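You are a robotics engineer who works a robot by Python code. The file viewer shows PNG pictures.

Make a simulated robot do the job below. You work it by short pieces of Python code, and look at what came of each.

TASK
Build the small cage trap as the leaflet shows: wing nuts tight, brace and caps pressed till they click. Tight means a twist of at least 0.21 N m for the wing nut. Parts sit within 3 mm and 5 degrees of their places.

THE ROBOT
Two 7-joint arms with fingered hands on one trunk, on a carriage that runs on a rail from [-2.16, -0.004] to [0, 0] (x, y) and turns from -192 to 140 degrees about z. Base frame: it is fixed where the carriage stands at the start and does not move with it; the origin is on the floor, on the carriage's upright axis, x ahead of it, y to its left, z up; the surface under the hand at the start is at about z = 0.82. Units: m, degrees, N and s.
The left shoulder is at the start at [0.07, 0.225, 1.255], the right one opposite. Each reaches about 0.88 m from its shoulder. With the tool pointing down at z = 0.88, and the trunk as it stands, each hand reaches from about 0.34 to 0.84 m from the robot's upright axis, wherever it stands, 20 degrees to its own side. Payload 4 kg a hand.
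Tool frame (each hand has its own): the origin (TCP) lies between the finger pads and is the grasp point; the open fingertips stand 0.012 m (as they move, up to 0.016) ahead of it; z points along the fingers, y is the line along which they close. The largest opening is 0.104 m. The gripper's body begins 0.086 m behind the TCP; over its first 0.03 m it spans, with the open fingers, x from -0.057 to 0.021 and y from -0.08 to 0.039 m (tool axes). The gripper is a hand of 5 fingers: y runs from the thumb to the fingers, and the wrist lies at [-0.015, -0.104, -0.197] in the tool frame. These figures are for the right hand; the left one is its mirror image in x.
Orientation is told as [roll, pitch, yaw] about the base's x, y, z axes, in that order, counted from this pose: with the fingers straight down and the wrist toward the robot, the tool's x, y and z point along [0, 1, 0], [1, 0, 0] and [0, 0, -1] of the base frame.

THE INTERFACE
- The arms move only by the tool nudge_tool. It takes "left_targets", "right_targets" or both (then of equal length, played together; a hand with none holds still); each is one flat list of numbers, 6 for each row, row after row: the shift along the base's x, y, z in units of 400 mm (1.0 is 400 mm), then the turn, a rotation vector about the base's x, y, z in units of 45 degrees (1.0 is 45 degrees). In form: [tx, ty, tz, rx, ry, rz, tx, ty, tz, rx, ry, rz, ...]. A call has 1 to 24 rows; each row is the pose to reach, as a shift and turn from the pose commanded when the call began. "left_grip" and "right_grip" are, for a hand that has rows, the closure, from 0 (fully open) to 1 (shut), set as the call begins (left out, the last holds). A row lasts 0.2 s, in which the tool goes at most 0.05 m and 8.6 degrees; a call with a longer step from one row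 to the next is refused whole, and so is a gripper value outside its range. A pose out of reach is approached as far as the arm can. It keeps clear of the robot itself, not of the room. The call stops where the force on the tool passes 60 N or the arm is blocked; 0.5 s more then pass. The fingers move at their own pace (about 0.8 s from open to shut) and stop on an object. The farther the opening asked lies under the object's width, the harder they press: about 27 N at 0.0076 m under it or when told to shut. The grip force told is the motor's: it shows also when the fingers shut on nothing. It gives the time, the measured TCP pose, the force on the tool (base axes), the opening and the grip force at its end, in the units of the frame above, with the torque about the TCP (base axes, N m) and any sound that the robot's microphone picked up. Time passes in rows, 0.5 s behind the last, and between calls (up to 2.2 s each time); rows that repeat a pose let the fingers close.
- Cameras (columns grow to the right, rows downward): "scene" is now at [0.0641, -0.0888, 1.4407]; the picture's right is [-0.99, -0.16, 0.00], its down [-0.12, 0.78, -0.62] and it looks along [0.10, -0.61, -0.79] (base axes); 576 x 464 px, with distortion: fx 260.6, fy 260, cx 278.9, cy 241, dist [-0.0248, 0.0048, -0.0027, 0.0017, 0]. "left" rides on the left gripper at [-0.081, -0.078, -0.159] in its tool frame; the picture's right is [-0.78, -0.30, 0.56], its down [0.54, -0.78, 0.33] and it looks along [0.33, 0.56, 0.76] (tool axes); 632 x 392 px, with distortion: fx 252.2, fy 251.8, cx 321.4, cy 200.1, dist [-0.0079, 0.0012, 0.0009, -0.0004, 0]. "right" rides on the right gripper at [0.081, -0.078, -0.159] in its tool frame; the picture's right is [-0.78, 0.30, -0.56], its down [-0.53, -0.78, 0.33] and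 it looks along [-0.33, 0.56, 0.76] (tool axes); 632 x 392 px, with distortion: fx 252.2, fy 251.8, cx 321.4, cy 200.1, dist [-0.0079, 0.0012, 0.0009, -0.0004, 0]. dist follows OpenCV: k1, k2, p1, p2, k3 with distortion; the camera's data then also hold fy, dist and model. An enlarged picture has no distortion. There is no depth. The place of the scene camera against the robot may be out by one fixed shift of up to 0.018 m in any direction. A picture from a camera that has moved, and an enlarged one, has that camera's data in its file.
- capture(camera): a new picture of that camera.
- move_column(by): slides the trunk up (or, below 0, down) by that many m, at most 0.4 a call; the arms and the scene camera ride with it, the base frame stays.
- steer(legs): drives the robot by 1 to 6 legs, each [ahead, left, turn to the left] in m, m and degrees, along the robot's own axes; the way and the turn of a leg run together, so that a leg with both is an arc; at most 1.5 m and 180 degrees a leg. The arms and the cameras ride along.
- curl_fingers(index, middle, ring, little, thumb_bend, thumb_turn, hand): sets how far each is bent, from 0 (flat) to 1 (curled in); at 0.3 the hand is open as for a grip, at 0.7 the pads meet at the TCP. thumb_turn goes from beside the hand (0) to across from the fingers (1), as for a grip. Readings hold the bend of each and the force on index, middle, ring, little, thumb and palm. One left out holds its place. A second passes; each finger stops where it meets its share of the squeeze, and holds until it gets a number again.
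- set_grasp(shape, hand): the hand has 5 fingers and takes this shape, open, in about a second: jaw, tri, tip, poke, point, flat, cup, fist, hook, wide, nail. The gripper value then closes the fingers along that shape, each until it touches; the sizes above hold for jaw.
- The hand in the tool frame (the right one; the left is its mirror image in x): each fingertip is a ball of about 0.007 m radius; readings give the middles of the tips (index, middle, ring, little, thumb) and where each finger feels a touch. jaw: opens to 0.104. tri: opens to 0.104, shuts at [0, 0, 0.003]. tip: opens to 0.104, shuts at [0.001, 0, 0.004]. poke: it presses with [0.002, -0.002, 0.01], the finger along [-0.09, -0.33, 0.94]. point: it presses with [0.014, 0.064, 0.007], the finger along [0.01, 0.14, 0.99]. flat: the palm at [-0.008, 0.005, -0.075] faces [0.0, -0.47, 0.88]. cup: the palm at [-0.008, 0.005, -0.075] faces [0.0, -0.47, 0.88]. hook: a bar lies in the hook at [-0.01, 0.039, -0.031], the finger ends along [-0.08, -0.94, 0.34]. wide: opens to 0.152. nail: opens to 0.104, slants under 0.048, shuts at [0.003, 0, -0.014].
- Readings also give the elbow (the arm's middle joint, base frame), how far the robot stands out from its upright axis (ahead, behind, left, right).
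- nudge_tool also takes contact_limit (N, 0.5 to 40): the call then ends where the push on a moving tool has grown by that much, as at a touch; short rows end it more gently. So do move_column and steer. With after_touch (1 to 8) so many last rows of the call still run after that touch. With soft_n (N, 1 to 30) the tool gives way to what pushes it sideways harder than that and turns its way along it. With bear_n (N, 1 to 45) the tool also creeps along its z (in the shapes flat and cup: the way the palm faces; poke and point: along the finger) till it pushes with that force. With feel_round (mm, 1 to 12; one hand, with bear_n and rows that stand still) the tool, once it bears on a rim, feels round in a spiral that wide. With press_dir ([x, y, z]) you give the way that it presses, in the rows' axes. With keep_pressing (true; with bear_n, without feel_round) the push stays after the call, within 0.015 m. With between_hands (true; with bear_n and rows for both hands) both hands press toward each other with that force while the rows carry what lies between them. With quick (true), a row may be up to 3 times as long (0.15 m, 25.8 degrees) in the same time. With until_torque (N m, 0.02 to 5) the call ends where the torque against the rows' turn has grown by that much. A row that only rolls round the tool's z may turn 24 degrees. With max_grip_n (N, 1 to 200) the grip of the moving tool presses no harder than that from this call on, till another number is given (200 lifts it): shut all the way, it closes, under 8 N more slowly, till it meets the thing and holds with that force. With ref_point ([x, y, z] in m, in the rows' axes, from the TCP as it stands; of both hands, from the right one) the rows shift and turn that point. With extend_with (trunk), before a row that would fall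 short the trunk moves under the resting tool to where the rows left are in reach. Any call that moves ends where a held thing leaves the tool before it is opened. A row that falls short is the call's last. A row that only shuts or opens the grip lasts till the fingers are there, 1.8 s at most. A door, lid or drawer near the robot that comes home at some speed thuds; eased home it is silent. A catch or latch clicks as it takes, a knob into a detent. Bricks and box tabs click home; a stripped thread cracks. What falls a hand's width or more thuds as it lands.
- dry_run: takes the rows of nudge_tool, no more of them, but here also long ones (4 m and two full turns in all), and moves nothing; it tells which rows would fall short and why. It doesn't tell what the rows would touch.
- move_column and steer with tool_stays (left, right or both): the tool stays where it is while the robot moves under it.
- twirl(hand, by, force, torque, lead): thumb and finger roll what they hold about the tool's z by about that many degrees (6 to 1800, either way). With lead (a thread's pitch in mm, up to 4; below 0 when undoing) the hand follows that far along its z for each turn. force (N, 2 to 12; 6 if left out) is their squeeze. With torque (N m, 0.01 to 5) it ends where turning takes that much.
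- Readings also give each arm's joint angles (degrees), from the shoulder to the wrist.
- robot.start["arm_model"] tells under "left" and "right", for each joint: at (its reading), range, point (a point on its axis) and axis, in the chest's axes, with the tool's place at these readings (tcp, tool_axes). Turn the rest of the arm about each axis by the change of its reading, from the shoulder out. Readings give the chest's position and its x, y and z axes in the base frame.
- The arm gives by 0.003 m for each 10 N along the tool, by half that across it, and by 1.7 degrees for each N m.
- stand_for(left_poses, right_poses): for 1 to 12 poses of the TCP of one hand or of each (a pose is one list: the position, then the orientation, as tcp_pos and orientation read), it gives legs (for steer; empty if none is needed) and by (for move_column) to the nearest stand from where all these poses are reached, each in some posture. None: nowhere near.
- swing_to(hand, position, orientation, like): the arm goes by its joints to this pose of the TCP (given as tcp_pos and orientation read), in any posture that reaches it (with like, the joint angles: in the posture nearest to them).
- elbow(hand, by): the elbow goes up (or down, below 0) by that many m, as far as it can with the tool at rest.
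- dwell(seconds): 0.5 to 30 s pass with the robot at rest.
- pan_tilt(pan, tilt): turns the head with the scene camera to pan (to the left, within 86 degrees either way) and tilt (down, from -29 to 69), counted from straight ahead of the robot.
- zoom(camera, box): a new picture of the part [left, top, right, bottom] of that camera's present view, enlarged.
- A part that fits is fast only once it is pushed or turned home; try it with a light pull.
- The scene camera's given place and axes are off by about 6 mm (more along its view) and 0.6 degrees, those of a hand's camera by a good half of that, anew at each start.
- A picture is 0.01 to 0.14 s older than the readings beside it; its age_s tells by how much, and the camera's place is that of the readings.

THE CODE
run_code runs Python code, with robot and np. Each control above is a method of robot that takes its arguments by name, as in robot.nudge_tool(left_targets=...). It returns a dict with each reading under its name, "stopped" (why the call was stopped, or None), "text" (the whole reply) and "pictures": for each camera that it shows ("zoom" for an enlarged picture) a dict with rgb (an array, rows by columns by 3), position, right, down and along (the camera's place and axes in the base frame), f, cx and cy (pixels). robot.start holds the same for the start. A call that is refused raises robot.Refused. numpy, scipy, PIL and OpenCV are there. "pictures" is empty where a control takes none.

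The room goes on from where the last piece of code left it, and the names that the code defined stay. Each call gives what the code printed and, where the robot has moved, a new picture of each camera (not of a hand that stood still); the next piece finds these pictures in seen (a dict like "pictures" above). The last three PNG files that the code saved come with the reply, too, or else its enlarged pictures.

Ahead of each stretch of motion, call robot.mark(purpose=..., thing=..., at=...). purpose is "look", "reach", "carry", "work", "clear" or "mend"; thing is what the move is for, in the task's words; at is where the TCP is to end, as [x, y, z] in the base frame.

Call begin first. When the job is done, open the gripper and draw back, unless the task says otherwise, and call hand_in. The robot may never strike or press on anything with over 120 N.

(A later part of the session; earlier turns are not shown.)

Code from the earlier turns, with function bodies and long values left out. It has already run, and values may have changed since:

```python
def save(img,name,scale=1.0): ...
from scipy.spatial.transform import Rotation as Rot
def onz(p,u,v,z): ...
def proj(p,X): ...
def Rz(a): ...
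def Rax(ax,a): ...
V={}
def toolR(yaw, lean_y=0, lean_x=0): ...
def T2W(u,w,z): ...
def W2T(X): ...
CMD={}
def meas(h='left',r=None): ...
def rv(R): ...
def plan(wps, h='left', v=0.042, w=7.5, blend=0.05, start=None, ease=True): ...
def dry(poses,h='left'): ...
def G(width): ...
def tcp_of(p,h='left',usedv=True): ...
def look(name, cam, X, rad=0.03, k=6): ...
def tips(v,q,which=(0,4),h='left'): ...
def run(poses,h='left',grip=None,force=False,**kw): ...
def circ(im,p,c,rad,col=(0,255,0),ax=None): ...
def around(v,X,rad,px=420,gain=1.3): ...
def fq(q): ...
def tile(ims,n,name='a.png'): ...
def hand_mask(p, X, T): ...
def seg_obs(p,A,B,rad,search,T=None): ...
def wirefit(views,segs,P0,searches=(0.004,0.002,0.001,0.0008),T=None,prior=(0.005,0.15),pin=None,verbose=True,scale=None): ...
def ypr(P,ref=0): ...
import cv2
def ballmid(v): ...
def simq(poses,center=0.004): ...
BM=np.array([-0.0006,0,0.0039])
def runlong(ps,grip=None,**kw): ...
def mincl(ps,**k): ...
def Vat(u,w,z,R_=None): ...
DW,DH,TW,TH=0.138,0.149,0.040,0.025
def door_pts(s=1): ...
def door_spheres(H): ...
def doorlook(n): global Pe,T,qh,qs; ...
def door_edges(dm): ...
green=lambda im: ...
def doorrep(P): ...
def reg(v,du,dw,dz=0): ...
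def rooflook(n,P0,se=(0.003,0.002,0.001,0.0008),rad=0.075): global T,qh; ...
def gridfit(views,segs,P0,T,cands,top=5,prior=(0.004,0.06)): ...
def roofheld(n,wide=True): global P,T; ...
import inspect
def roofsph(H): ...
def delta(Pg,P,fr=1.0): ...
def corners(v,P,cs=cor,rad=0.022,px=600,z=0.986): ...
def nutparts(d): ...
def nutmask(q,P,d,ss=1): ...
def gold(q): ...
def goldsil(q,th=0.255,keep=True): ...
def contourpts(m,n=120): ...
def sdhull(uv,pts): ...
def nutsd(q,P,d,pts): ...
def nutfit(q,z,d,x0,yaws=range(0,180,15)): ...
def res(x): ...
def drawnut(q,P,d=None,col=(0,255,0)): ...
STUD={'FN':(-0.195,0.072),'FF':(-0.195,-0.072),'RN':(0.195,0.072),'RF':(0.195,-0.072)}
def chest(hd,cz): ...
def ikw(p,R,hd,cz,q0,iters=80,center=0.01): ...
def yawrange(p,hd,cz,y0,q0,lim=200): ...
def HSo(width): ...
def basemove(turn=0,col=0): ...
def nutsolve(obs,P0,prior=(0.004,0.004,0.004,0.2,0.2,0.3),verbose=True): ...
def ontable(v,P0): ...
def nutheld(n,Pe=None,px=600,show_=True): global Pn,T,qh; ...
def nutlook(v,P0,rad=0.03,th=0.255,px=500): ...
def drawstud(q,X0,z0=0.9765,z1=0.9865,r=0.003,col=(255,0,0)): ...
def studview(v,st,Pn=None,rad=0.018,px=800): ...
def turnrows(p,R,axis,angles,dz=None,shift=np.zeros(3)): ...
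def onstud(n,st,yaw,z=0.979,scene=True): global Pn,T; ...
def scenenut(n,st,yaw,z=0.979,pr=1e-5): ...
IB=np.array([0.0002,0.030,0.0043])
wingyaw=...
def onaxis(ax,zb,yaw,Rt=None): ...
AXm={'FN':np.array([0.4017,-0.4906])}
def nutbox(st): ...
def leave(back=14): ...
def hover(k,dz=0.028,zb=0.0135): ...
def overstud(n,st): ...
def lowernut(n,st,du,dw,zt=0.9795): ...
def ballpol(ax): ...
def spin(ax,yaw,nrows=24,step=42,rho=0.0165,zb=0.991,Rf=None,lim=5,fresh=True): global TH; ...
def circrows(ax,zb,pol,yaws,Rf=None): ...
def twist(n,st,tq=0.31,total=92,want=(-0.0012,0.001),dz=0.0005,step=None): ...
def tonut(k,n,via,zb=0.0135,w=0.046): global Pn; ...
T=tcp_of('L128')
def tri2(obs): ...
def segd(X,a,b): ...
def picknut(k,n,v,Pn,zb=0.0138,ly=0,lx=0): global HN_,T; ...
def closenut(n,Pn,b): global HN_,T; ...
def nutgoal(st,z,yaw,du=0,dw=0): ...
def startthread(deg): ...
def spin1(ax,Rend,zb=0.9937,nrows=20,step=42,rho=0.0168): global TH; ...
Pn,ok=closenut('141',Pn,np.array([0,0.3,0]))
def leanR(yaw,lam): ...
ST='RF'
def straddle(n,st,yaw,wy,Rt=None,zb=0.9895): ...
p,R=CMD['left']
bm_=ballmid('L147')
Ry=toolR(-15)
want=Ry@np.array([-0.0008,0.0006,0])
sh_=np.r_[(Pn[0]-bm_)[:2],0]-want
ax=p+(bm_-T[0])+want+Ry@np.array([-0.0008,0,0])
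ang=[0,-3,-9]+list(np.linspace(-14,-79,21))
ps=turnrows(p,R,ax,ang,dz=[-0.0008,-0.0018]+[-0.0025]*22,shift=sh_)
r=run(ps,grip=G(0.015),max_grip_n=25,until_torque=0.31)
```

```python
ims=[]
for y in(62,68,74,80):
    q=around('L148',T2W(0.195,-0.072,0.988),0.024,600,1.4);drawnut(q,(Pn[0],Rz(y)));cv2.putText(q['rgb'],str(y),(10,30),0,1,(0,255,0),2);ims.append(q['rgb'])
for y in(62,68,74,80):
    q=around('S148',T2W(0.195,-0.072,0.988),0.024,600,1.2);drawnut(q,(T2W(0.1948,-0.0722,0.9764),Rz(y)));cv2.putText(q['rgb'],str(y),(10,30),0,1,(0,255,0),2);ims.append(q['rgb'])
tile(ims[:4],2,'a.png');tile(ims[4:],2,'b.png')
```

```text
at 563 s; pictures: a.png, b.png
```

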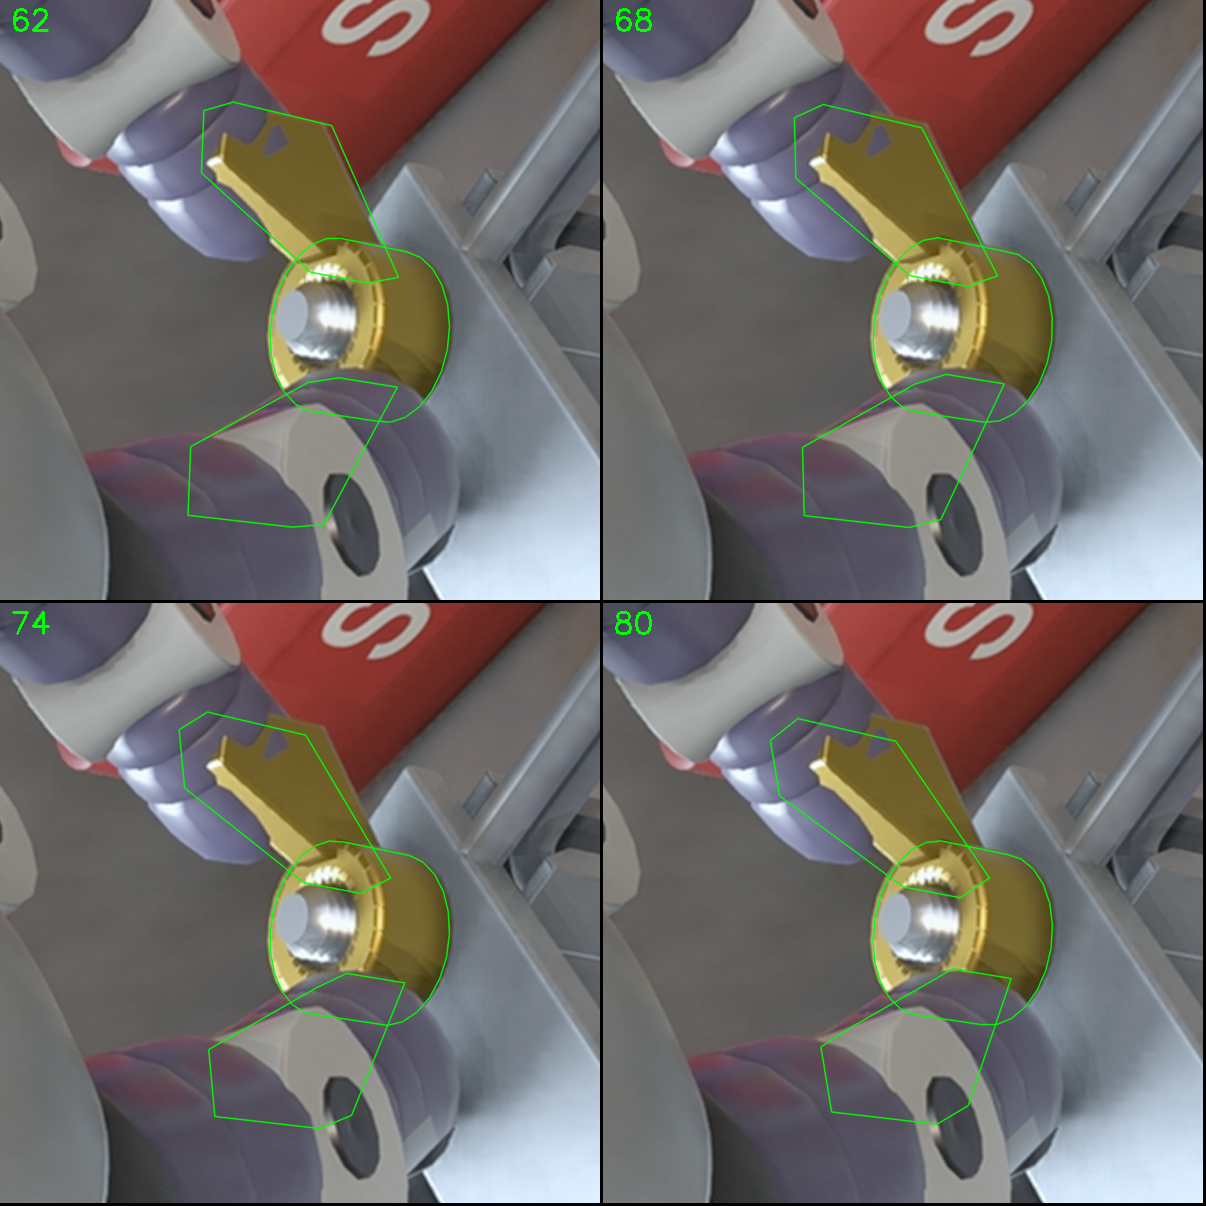

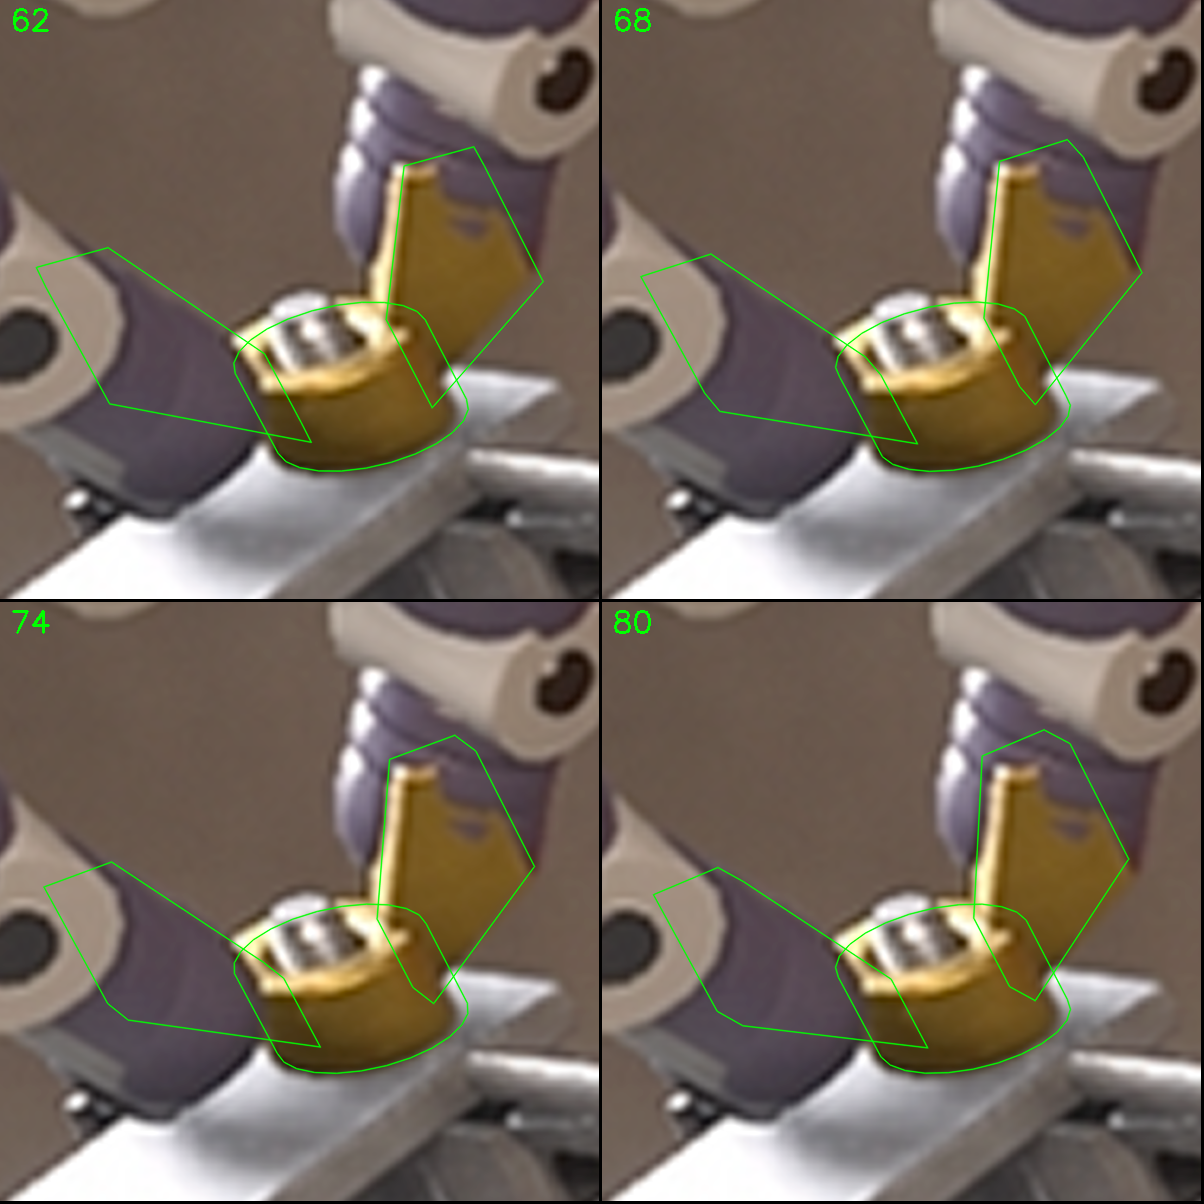

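```python
look('S148b','scene',[T2W(0.195,w,0.985) for w in(0.072,-0.072)],0.03,6)
ims=[]
for st in('RN','RF'):
    q=around('S148b',T2W(*STUD[st],0.982),0.014,800,1.0);drawstud(q,T2W(*STUD[st],0),0.9765,0.9875,0.003);circ(q['rgb'],q,T2W(*STUD[st],0.9765),0.007);circ(q['rgb'],q,T2W(*STUD[st],0.9837),0.007,(0,255,255));ims.append(q['rgb'])
tile(ims,2,'a.png')
ps=spin1(AXm[ST]+np.array([0.001,-0.0003]),toolR(-35),zb=0.9942,step=30,rho=0.0168);print(dry(ps)[:300]);mincl(ps,hs=HSo(0.046),skip=('stud'+ST,),top=5)
```

```text
every row is in reach
left fingertips at the last pose, as now bent (base frame): [[0.809, -0.554, 0.994], [0.8, -0.536, 1.047], [0.806, -0.521, 1.055], [0.812, -0.512, 1.061], [0.785, -0.539, 0.995]]
clear mm: [(4.2, 'roofp', 'ttip', 3), (10.1, 'rearpanel', 'ttip', 0), (14.0, 'postRF', 'itip', 4), (15.9, 'side0', 'itip', 3), (30.4, 'nutRN', 'tip_', 5)] | rows 24 ik err 0.0000 q_end [ 46.  96. -60.  43.  87. -49.  27.]
at 563 s; pictures: scene, a.png
```

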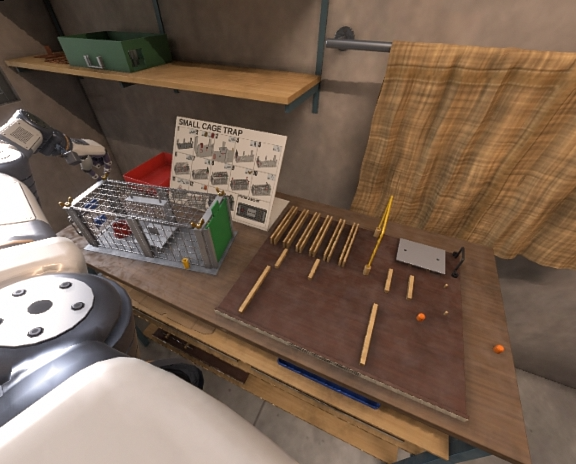

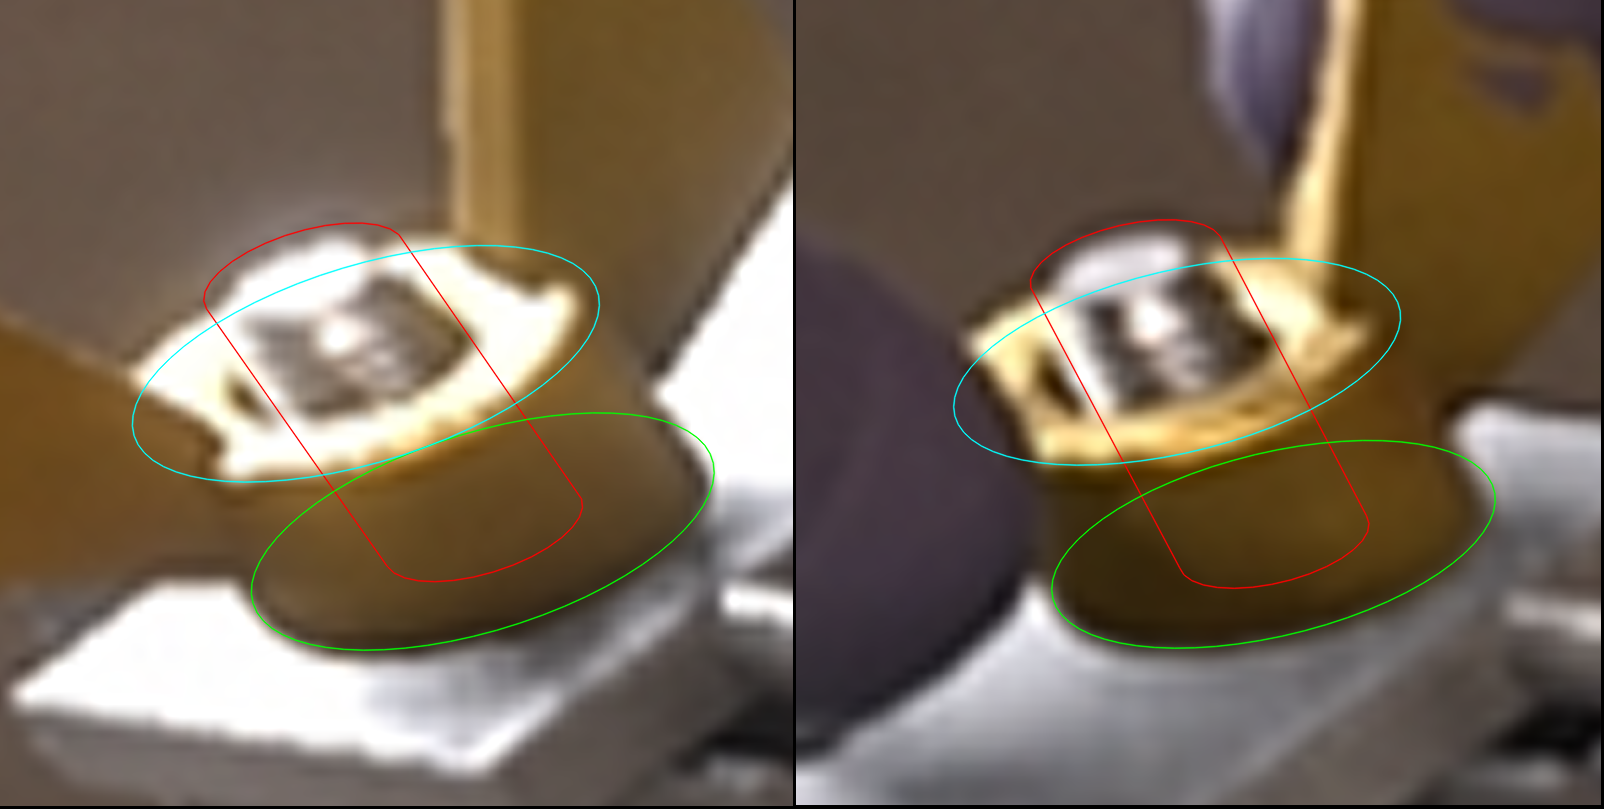

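```python
ps=spin1(AXm[ST]+np.array([0.001,-0.0003]),toolR(-35),zb=0.9942,step=18,rho=0.0158)
ps=ps[:6]+[(p_-[0,0,0.002],R_) for p_,R_ in ps[6:]]
robot.mark(purpose='work',thing='wing nut',at=list(map(float,ps[-1][0])))
r=run(ps,grip=G(0.046),contact_limit=7);print('ball',ballpol(AXm[ST]),TH%360,r.get('left_touch'),r['left_fingertips'][0])
onstud('149',ST,wingyaw(),z=0.977)
```

```text
Traceback (most recent call last):
  File "code266", line 4, in <module>
    r=run(ps,grip=G(0.046),contact_limit=7);print('ball',ballpol(AXm[ST]),TH%360,r.get('left_touch'),r['left_fingertips'][0])
  File "code27", line 6, in run
    return _run0(poses,h,grip,**kw)
  File "code21", line 44, in run
    r=robot.nudge_tool(**a,**kw);show(r,h)
Refused: row 4 steps farther than a row can; nothing moved
at 563 s; pictures: scene
```

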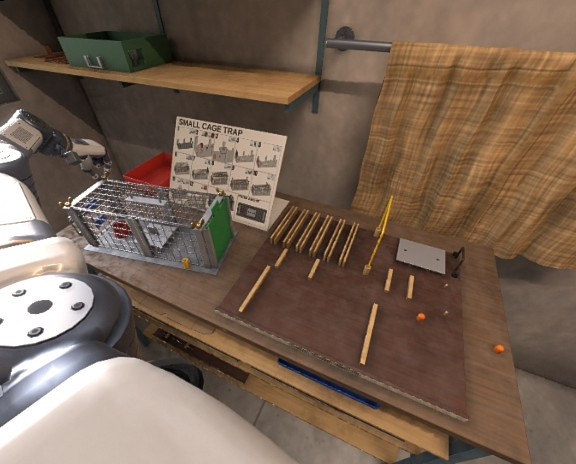

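```python
CMD['left']=meas();R0=CMD['left'][1];y0=np.degrees(np.arctan2(R0[1,1],R0[0,1]));Rend=toolR(-38)
pol=[(0.031,y0+4),(0.031,y0),(0.030,y0-15),(0.027,y0-32),(0.024,y0-50),(0.021,y0-70),(0.018,y0-92),(0.0165,y0-115),(0.016,y0-135)]+[(0.0158,y0-152-16*i) for i in range(15)]
fr=np.r_[0,np.linspace(0,1,9)[1:],[1]*15];TH=pol[-1][1]
ps=circrows(AXm[ST]+np.array([0.001,-0.0003]),0.9942,pol,fr,lambda f:Rot.from_rotvec(rv(Rend@R0.T)*f).as_matrix()@R0)
ps=ps[:7]+[(p_-[0,0,0.002],R_) for p_,R_ in ps[7:]]
if mincl(ps,hs=HSo(0.046),skip=('stud'+ST,),top=5)>3:
    r=run(ps,grip=G(0.046),contact_limit=7);print('ball',ballpol(AXm[ST]),TH%360,r.get('left_touch'),r['left_fingertips'][0])
    onstud('149',ST,66,z=0.977)
```

```text
clear mm: [(4.3, 'roofp', 'ttip', 1), (9.7, 'rearpanel', 'ttip', 0), (12.2, 'postRF', 'itip', 17), (16.0, 'side0', 'itip', 5), (55.7, 'nutRN', 'tip_', 11)] | rows 24 ik err 0.0000 q_end [ 54.  98. -69.  49.  87. -48.  27.]
t 567.3 stop: stopped in row 15 (left hand): the force on the tool changed by as much as was asked; the commanded pose now lies on the row's line, as far along as the tool got | p [0.7906, -0.515, 0.9982] o [-0.1, 0.2, -38.3] F [-6.3, 3.2, 0.3] T [0.0, -0.01, -0.02] w 0.0415 gf 0.0 ff [7.0, 0.0, 0.1, 0.0, 0.0, 0.0] q [51.0, 103.5, -72.9, 53.1, 94.8, -44.3, 25.3] cz 1.2089 | left joints allow a turn about the tool's z of: [40.0, -70.0] / stopped in row 15 (left hand): the force on the tool changed by as much as was asked; the commanded pose now lies on the row's line, as far along as the tool got
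ball (np.float64(0.01662392493987766), np.float64(87.5187975041934), np.float64(0.9937949641403012)) 249.39999999999998 [[-0.0003, 0.0349, 0.0011], None, None, None, None] [0.0003, 0.0258, 0.0041]
nutfit inl 112/242 sd [0.86 0.22 1.21 0.49 0.52 0.69]
nut [ 0.1963 -0.0712  0.9762] [65.54 -0.05 -0.07] balls in nut mm [array([16.7, 11.8, 17.8]), array([29.8, 66.7, 19.7])] in tool [-13.1  41.3  21.9]
at 567 s; pictures: scene, left, a.png
```

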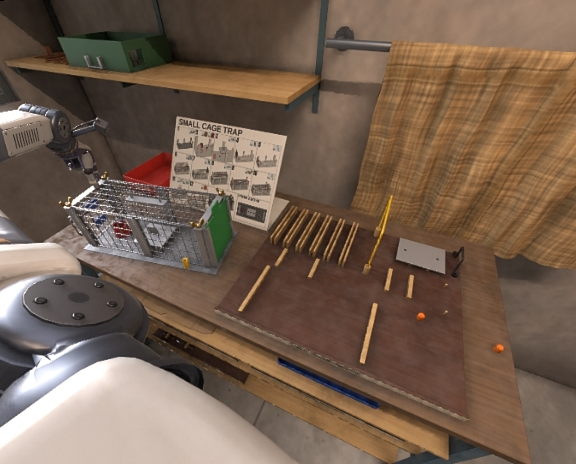

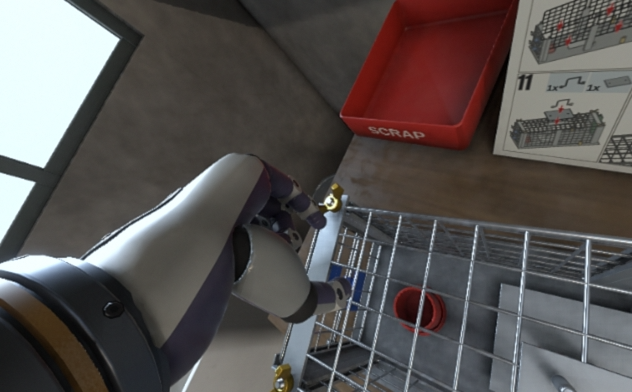

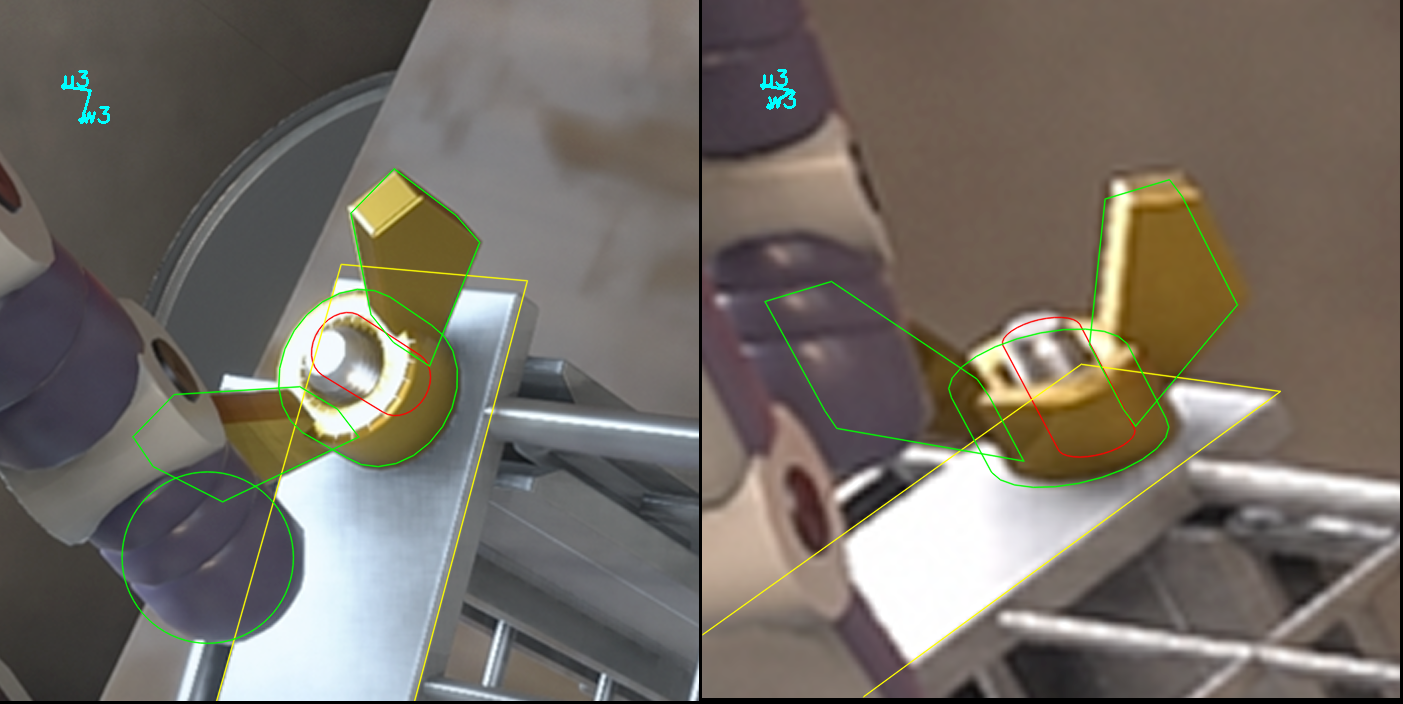

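```python
CMD['left']=meas();p,R=CMD['left'];dd=np.array([np.cos(np.radians(-26)),np.sin(np.radians(-26)),0])
ps=[(p+dd*s_,R) for s_ in np.arange(0.001,0.0141,0.001)]
r=run(ps,contact_limit=11);print(r.get('left_touch'),r['left_fingertips'][0])
onstud('150',ST,66,z=0.977)
F=np.array(r['left_contact_force']);tc=T[0]+T[1]@np.array(r['left_touch'][0])-Pn[0];print('torque on nut',np.cross(tc,-F)[2],np.linalg.norm(tc[:2]))
```

```text
t 569.5 stop: stopped in row 8 (left hand): the force on the tool changed by as much as was asked; the commanded pose now lies on the row's line, as far along as the tool got | p [0.7883, -0.5145, 0.9977] o [0.1, 0.6, -38.5] F [-16.0, 10.0, 2.2] T [-0.03, -0.08, -0.08] w 0.0436 gf 0.0 ff [18.2, 0.0, 0.1, 0.1, 0.0, 0.0] q [51.1, 103.1, -72.7, 52.5, 95.2, -44.9, 24.3] cz 1.208 | left joints allow a turn about the tool's z of: [40.0, -70.0] / stopped in row 8 (left hand): the force on the tool changed by as much as was asked; the commanded pose now lies on the row's line, as far along as the tool got
[[0.0005, 0.0373, 0.0012], None, None, None, None] [0.0006, 0.0288, 0.004]
nutfit inl 115/239 sd [0.87 0.22 1.22 0.49 0.52 0.73]
nut [ 0.1957 -0.0724  0.9764] [64.87 -0.08 -0.02] balls in nut mm [array([16.3, 11.3, 18.4]), array([29.6, 69.2, 20.5])] in tool [-12.7  43.8  22.2]
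torque on nut -0.25982116410893563 0.014550319136619852
at 569 s; pictures: scene, a.png
```

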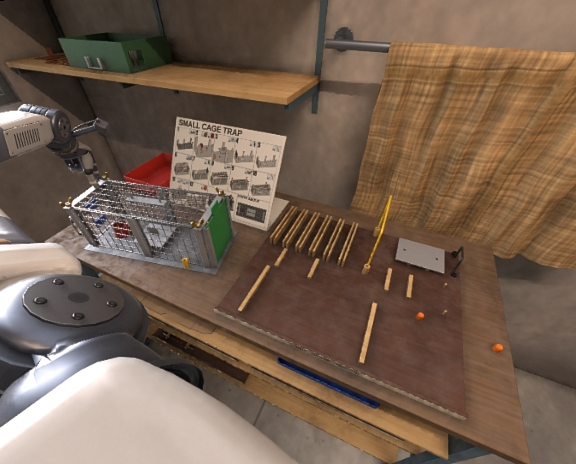

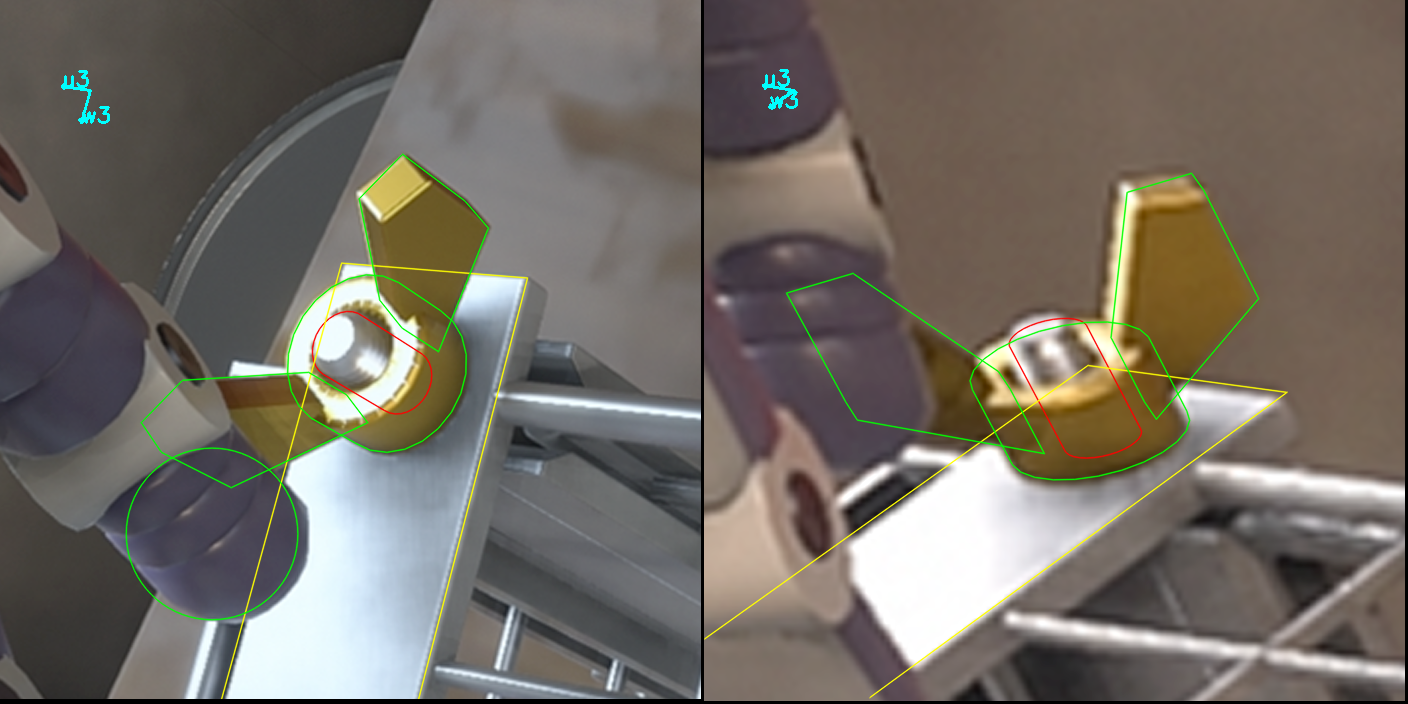

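```python
look('S150b','scene',[[-0.01,y,z] for y in(-0.65,-0.825) for z in(0.83,0.99)],0.02,6)
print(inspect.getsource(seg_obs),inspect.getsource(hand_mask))
vs=['S150b','S1','S4','S2','L15m','R1']
ims=[around(v,np.array([-0.011,-0.7375,0.91]),0.13,600)['rgb'] for v in vs];tile(ims,3,'a.png')
look('S150c','scene',[T2W(-0.131,w,0.84) for w in(0.086,-0.086)],0.03,6)
ims=[around(v,T2W(-0.131,w,0.845),0.025,500)['rgb'] for v,w in(('S150c',0.086),('L1',0.086),('L1',-0.086),('L2',0.086),('L2',-0.086),('S2',0.086))];tile(ims,3,'b.png')
```

```text
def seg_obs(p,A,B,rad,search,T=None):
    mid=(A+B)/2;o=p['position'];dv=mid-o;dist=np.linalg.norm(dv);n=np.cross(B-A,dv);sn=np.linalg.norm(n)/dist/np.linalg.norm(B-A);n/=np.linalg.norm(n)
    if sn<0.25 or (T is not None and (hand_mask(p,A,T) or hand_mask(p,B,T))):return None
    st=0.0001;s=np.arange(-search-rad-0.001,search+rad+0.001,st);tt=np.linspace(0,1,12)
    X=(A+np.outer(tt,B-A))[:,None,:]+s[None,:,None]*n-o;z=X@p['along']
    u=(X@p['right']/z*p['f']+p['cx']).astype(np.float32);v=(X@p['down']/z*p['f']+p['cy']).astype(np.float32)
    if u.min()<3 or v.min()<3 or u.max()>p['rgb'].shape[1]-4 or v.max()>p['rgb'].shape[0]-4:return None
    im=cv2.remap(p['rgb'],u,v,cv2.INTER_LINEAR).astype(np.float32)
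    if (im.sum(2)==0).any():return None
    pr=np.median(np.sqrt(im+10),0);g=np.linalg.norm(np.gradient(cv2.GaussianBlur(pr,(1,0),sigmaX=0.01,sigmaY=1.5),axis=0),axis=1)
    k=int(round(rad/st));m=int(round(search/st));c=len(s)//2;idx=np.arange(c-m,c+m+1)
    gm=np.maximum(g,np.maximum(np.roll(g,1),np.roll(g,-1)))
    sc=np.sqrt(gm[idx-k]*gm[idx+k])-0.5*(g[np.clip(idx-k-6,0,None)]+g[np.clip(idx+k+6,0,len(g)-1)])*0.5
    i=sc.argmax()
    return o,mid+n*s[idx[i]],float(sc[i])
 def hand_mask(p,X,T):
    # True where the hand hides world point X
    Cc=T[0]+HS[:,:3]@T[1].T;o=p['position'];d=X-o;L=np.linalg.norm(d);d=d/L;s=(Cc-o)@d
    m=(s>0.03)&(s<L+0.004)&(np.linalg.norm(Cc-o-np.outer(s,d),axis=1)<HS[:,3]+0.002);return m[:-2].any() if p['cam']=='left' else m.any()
at 569 s; pictures: a.png, b.png
```

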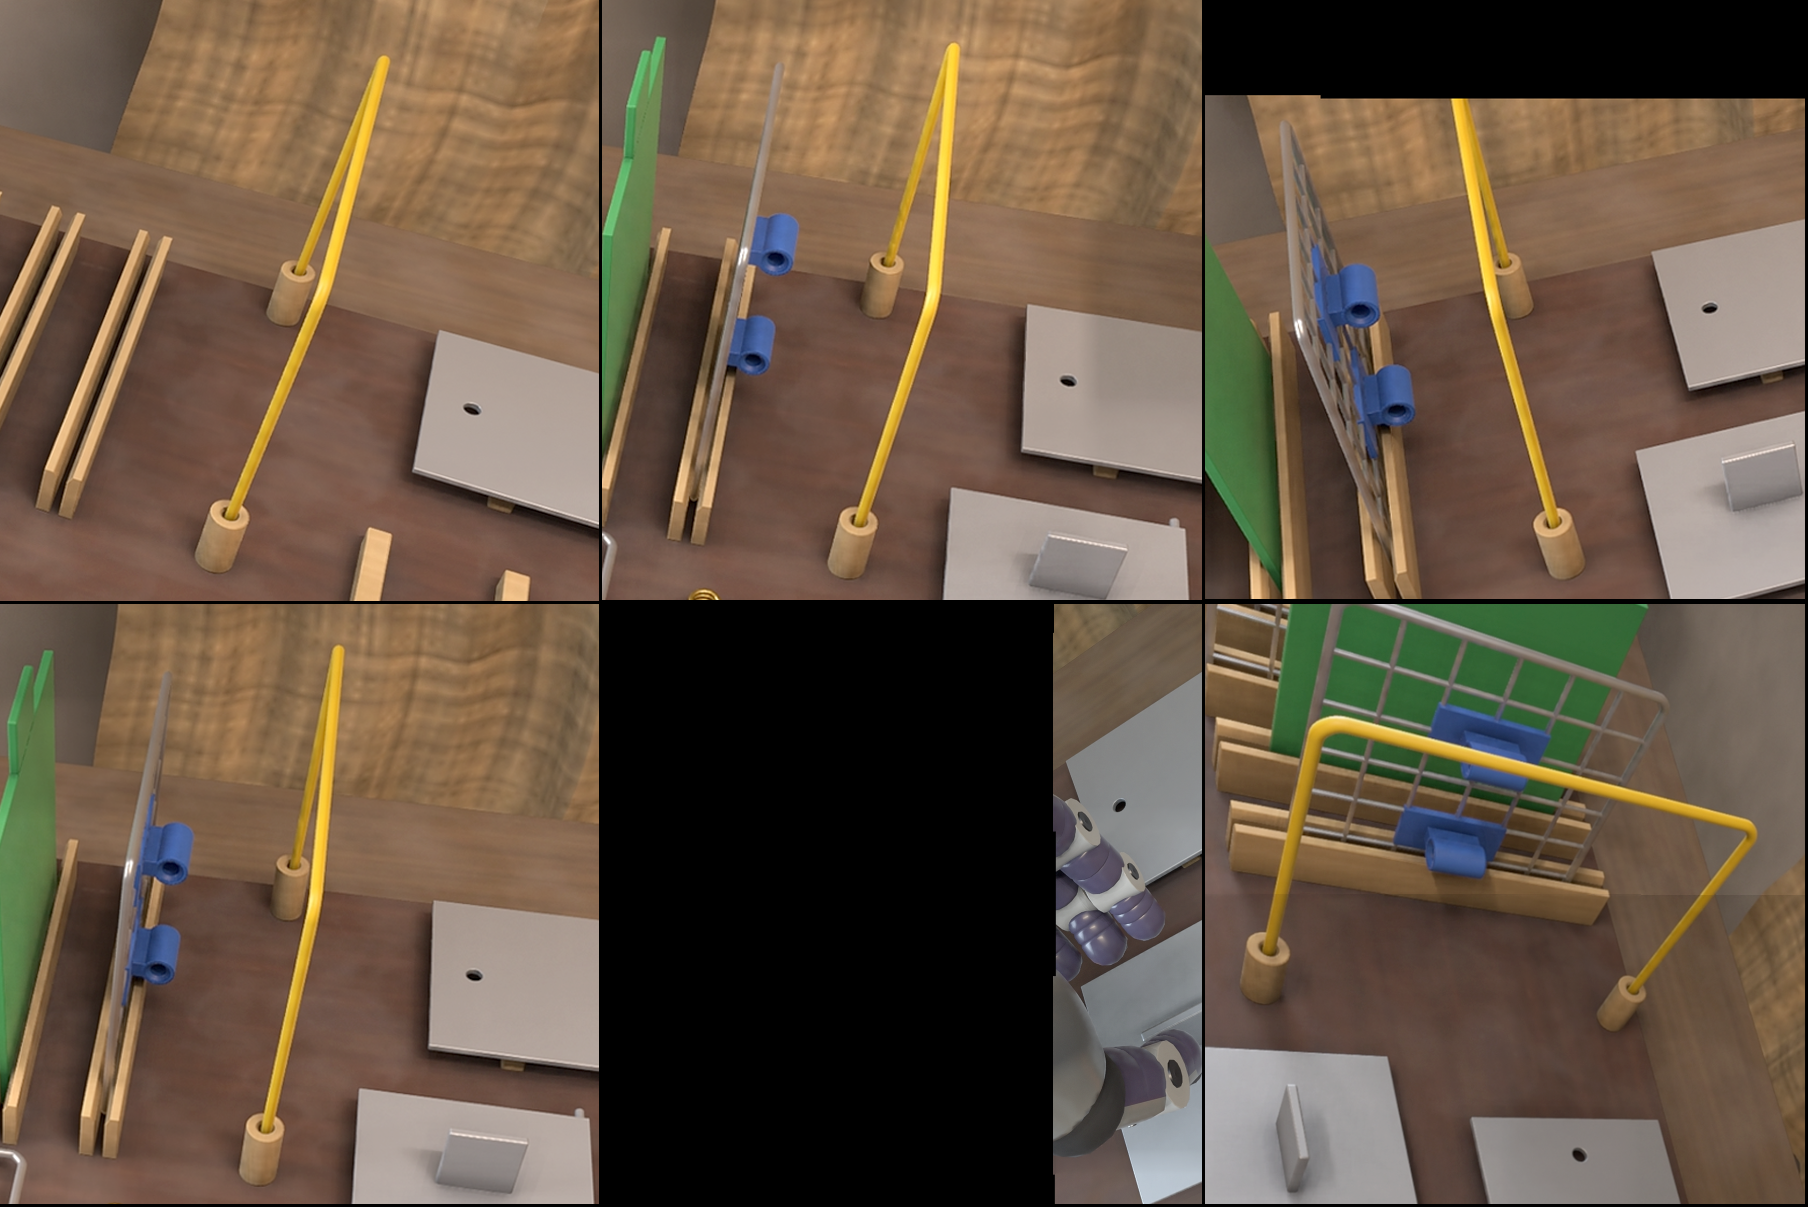

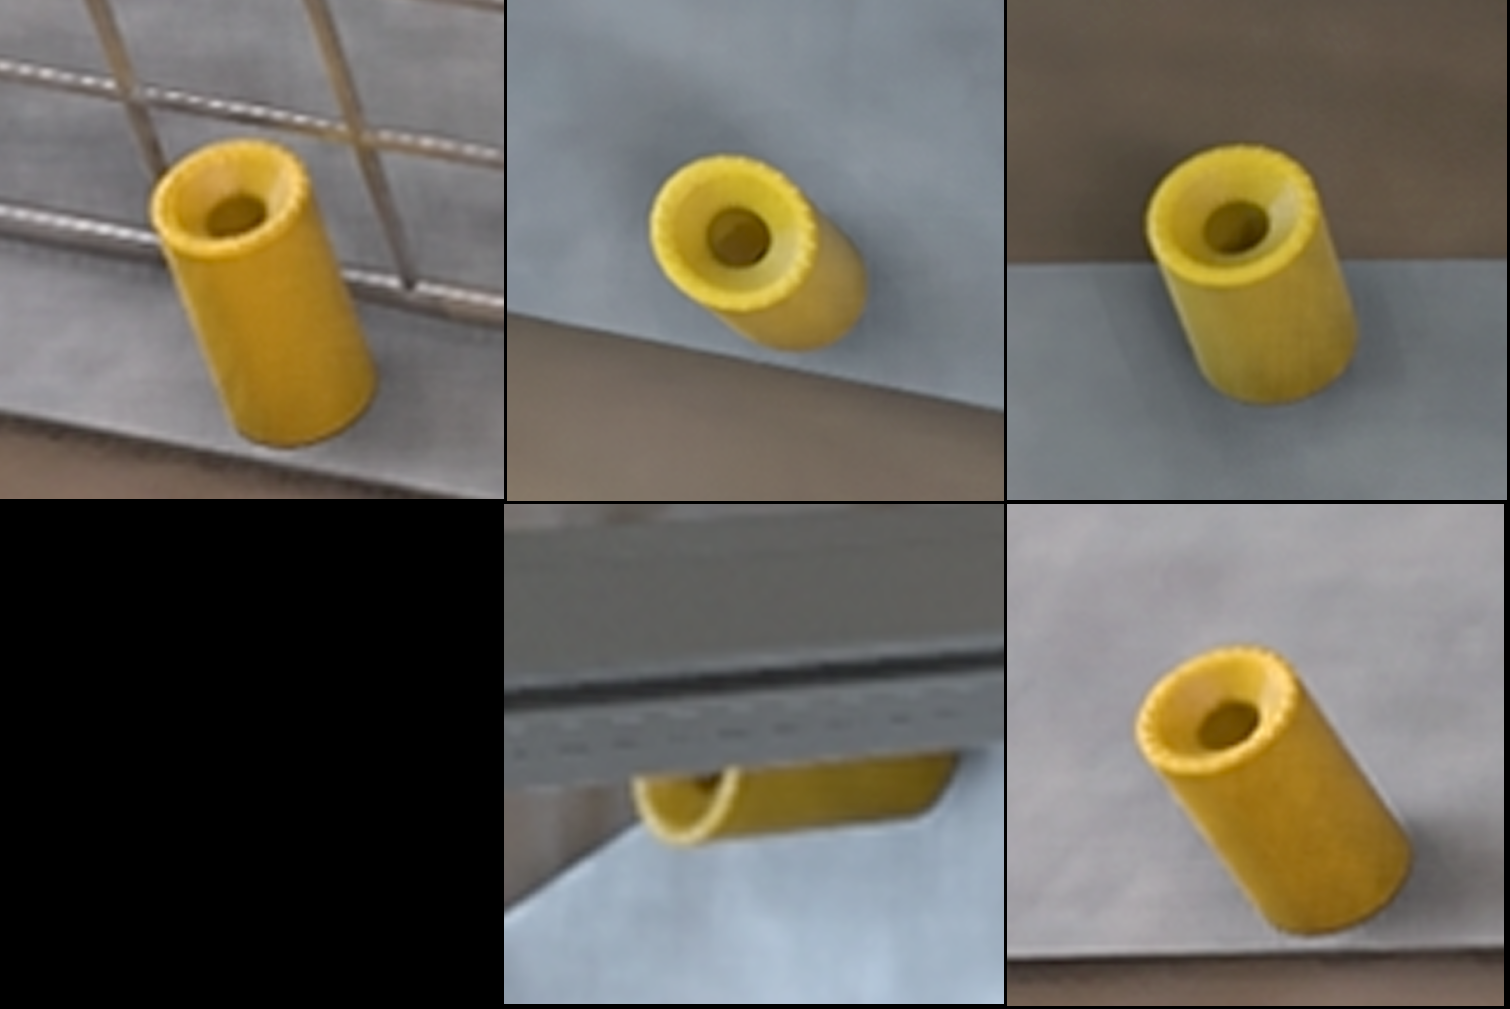

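```python
def bracesegs(rad=0.00225,L=0.125):
    S=[]
    xs_=np.linspace(-0.074,0.074,13)
    for a,b in zip(xs_[:-1],xs_[1:]):S.append((np.array([a,0,0]),np.array([b,0,0]),rad))
    zs=np.linspace(-0.012,-L,10)
    for s in(-1,1):
        for a,b in zip(zs[:-1],zs[1:]):S.append((np.array([s*0.086,0,a]),np.array([s*0.086,0,b]),rad))
    return S
P0=(np.array([-0.013,-0.7375,0.985]),Rz(90))
for rad in(0.002,0.00225,0.0025):
    BS=bracesegs(rad);PB=wirefit(['S150b','S1','S2','R1'],BS,P0,searches=(0.006,0.003,0.0015),prior=(0.01,0.1),scale=0.02);print(rad,PB[0],ypr(PB))
q=around('R1',PB[0],0.03,600);
for s in(-1,1):
    uv=proj(q,np.array([PB[0]+PB[1]@np.array([x,0,s*0.0025]) for x in(-0.05,0.05)]));cv2.polylines(q['rgb'],[np.round(uv*16).astype(np.int32)],False,(0,255,0),1,cv2.LINE_AA,4)
save(q['rgb'],'a.png')
Qs={k:around(v,T2W(-0.131,w,0.845),0.025,500) for k,(v,w) in enumerate((('S150c',0.086),('L1',0.086),('L1',-0.086),('L2',0.086),('L2',-0.086),('S2',0.086)))}
X,e=tri2([(Qs[0],231,198),(Qs[1],734-503,233),(Qs[5],1217-1006,711-503)]);print(W2T(X),e)
print(W2T(onz(Qs[2],1232-1006,215,X[2])))
```

```text
wirefit n 120 inl 78 med mm 0.14 sd [0.04 0.12 0.09 0.08 0.04 0.02] ('scale', array([0.9962, 1.    , 1.    ]))
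0.002 [-0.0125 -0.738   0.9848] [89.89  0.12 -1.58]
wirefit n 120 inl 81 med mm 0.06 sd [0.04 0.11 0.08 0.08 0.04 0.02] ('scale', array([0.9959, 1.    , 1.    ]))
0.00225 [-0.0129 -0.7382  0.9848] [90.06  0.08 -1.65]
wirefit n 120 inl 82 med mm 0.1 sd [0.04 0.12 0.08 0.08 0.04 0.02] ('scale', array([0.9968, 1.    , 1.    ]))
0.0025 [-0.0129 -0.7382  0.9847] [90.09  0.17 -1.68]
[-0.1304  0.0857  0.8522] [0.2 0.2 0.3]
[-0.1298 -0.0865  0.8522]
at 569 s; pictures: a.png
```

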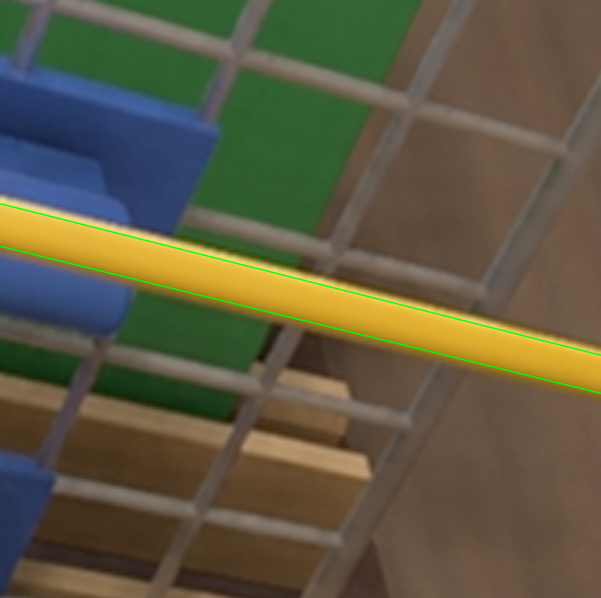

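```python
BS=bracesegs(0.00225);PB=(np.array([-0.0129,-0.7382,0.9848]),Rz(90)@Rax([1,0,0],-1.65))
CMD['left']=meas();p,R=CMD['left'];Rg=toolR(-180)
hv=np.array([-0.0105,-0.7382,0.9848+0.024])-Rg@BM
pre=[(p-dd*0.005,R),(p-dd*0.009+[0,0,0.006],R)]
ps=pre+plan([(pre[-1][0]+[-0.01,0.003,0.04],toolR(-42),0.025),(np.array([0.40,-0.57,1.06]),toolR(-110)),(np.array([0.10,-0.70,1.055]),toolR(-165)),(hv+[0.008,0,0.025],Rg,0.035),(hv,Rg,0.014)],start=pre[-1],blend=0.05,v=0.048,w=8.3)
print(len(ps),dry(ps)[:200],simq(ps)[-1])
if mincl(ps[1:],hs=HSo(0.04),top=6,skip=('stud'+ST,))>5 and dry(ps).startswith('every'):
    robot.mark(purpose='reach',thing='brace',at=list(map(float,hv)))
    runlong(ps,grip=G(0.03),max_grip_n=6);nutbox('RF')
def bracelook(n,P0,se=(0.005,0.002,0.001),scene=True,views='LS',prior=(0.005,0.1)):
    global T
    cs=[P0[0]+P0[1]@np.array([x,0,z]) for x in(-0.086,0.086) for z in(0,-0.16)]
    look('L'+n,'left',cs,0.012,4);T=tcp_of('L'+n);out={}
    if scene:look('S'+n,'scene',cs,0.02,6)
    P=wirefit([v+n for v in views],BS,P0,T=T,searches=se,prior=prior);f=np.array(V['L'+n]['rd']['left_fingertips'])
    print('brace',P[0],ypr(P),'balls in brace mm',[np.round(P[1].T@(T[0]+T[1]@f[k]-P[0])*1000,1) for k in(0,4)],'tcp',T[0])
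    ims=[]
    for v in('L','S') if scene else('L',):
        q=around(v+n,P[0]+P[1]@np.array([0,0,-0.06]),0.14,800)
        uv=proj(q,np.array([P[0]+P[1]@np.array(a) for a in([-0.0857,0,-0.157],[-0.0857,0,0],[0.0857,0,0],[0.0857,0,-0.157])]));cv2.polylines(q['rgb'],[np.round(uv*16).astype(np.int32)],False,(0,0,255),1,cv2.LINE_AA,4);tips('L'+n,q);ims.append(q['rgb'])
    tile(ims,2,'a.png');return P
Pb=bracelook('151',PB,views='L')
```

```text
25 every row is in reach
left fingertips at the last pose, as now bent (base frame): [[-0.033, -0.741, 1.008], [0.0, -0.75, 1.059], [0.003, -0.766, 1.067], [0.006, -0.778, 1.073], [0.027, -0.74, 1.008]] [ 80.  26. -59.  42.  96. -82. -61.   0.]
clear mm: [(16.1, 'roofp', 'itip', 0), (23.3, 'postRF', 'itip', 0), (23.6, 'brace', 'itip', 23), (27.7, 'rearpanel', 'itip', 0), (29.4, 'side0', 'itip', 0), (40.5, 'hs1', 'ttip', 5)] | rows 24 ik err 0.0000 q_end [ 80.  26. -59.  42.  96. -82. -61.]
t 574.8 stop: None | p [-0.0045, -0.7412, 1.016] o [-0.1, -0.2, -179.5] F [-0.1, -0.2, -0.4] T [-0.01, -0.01, -0.06] w 0.0306 gf 0.0 ff [0.0, 0.1, 0.0, 0.1, 0.0, 0.0] q [79.4, 25.9, -57.0, 42.1, 94.7, -82.8, -60.7] cz 1.2083 | left joints allow a turn about the tool's z of: [10.0, -170.0]
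   meas-cmd mm [ 4.3 -2.4 -2. ] deg [0.1 0.2 0.5]
t 575.4 stop: None | p [-0.0055, -0.7405, 1.0101] o [-0.1, -0.2, -179.5] F [0.3, 0.3, -0.2] T [-0.03, -0.01, 0.01] w 0.0306 gf 0.0 ff [0.1, 0.1, 0.0, 0.0, 0.0, 0.1] q [78.8, 25.8, -57.0, 42.4, 94.6, -82.2, -60.7] cz 1.2083 | left joints allow a turn about the tool's z of: [10.0, -170.0]
   meas-cmd mm [ 5.  -1.7 -2.6] deg [0.1 0.2 0.5]
wirefit n 16 inl 14 med mm 0.04 sd [2.09 0.26 4.44 0.19 1.15 0.26] 
brace [-0.013  -0.7384  0.9853] [90.47  0.13 -3.85] balls in brace mm [array([-1.8, 13.3, 22.8]), array([ -1.3, -31.5,  20. ])] tcp [-0.0057 -0.7402  1.0105]
at 575 s; pictures: scene, left, a.png
```

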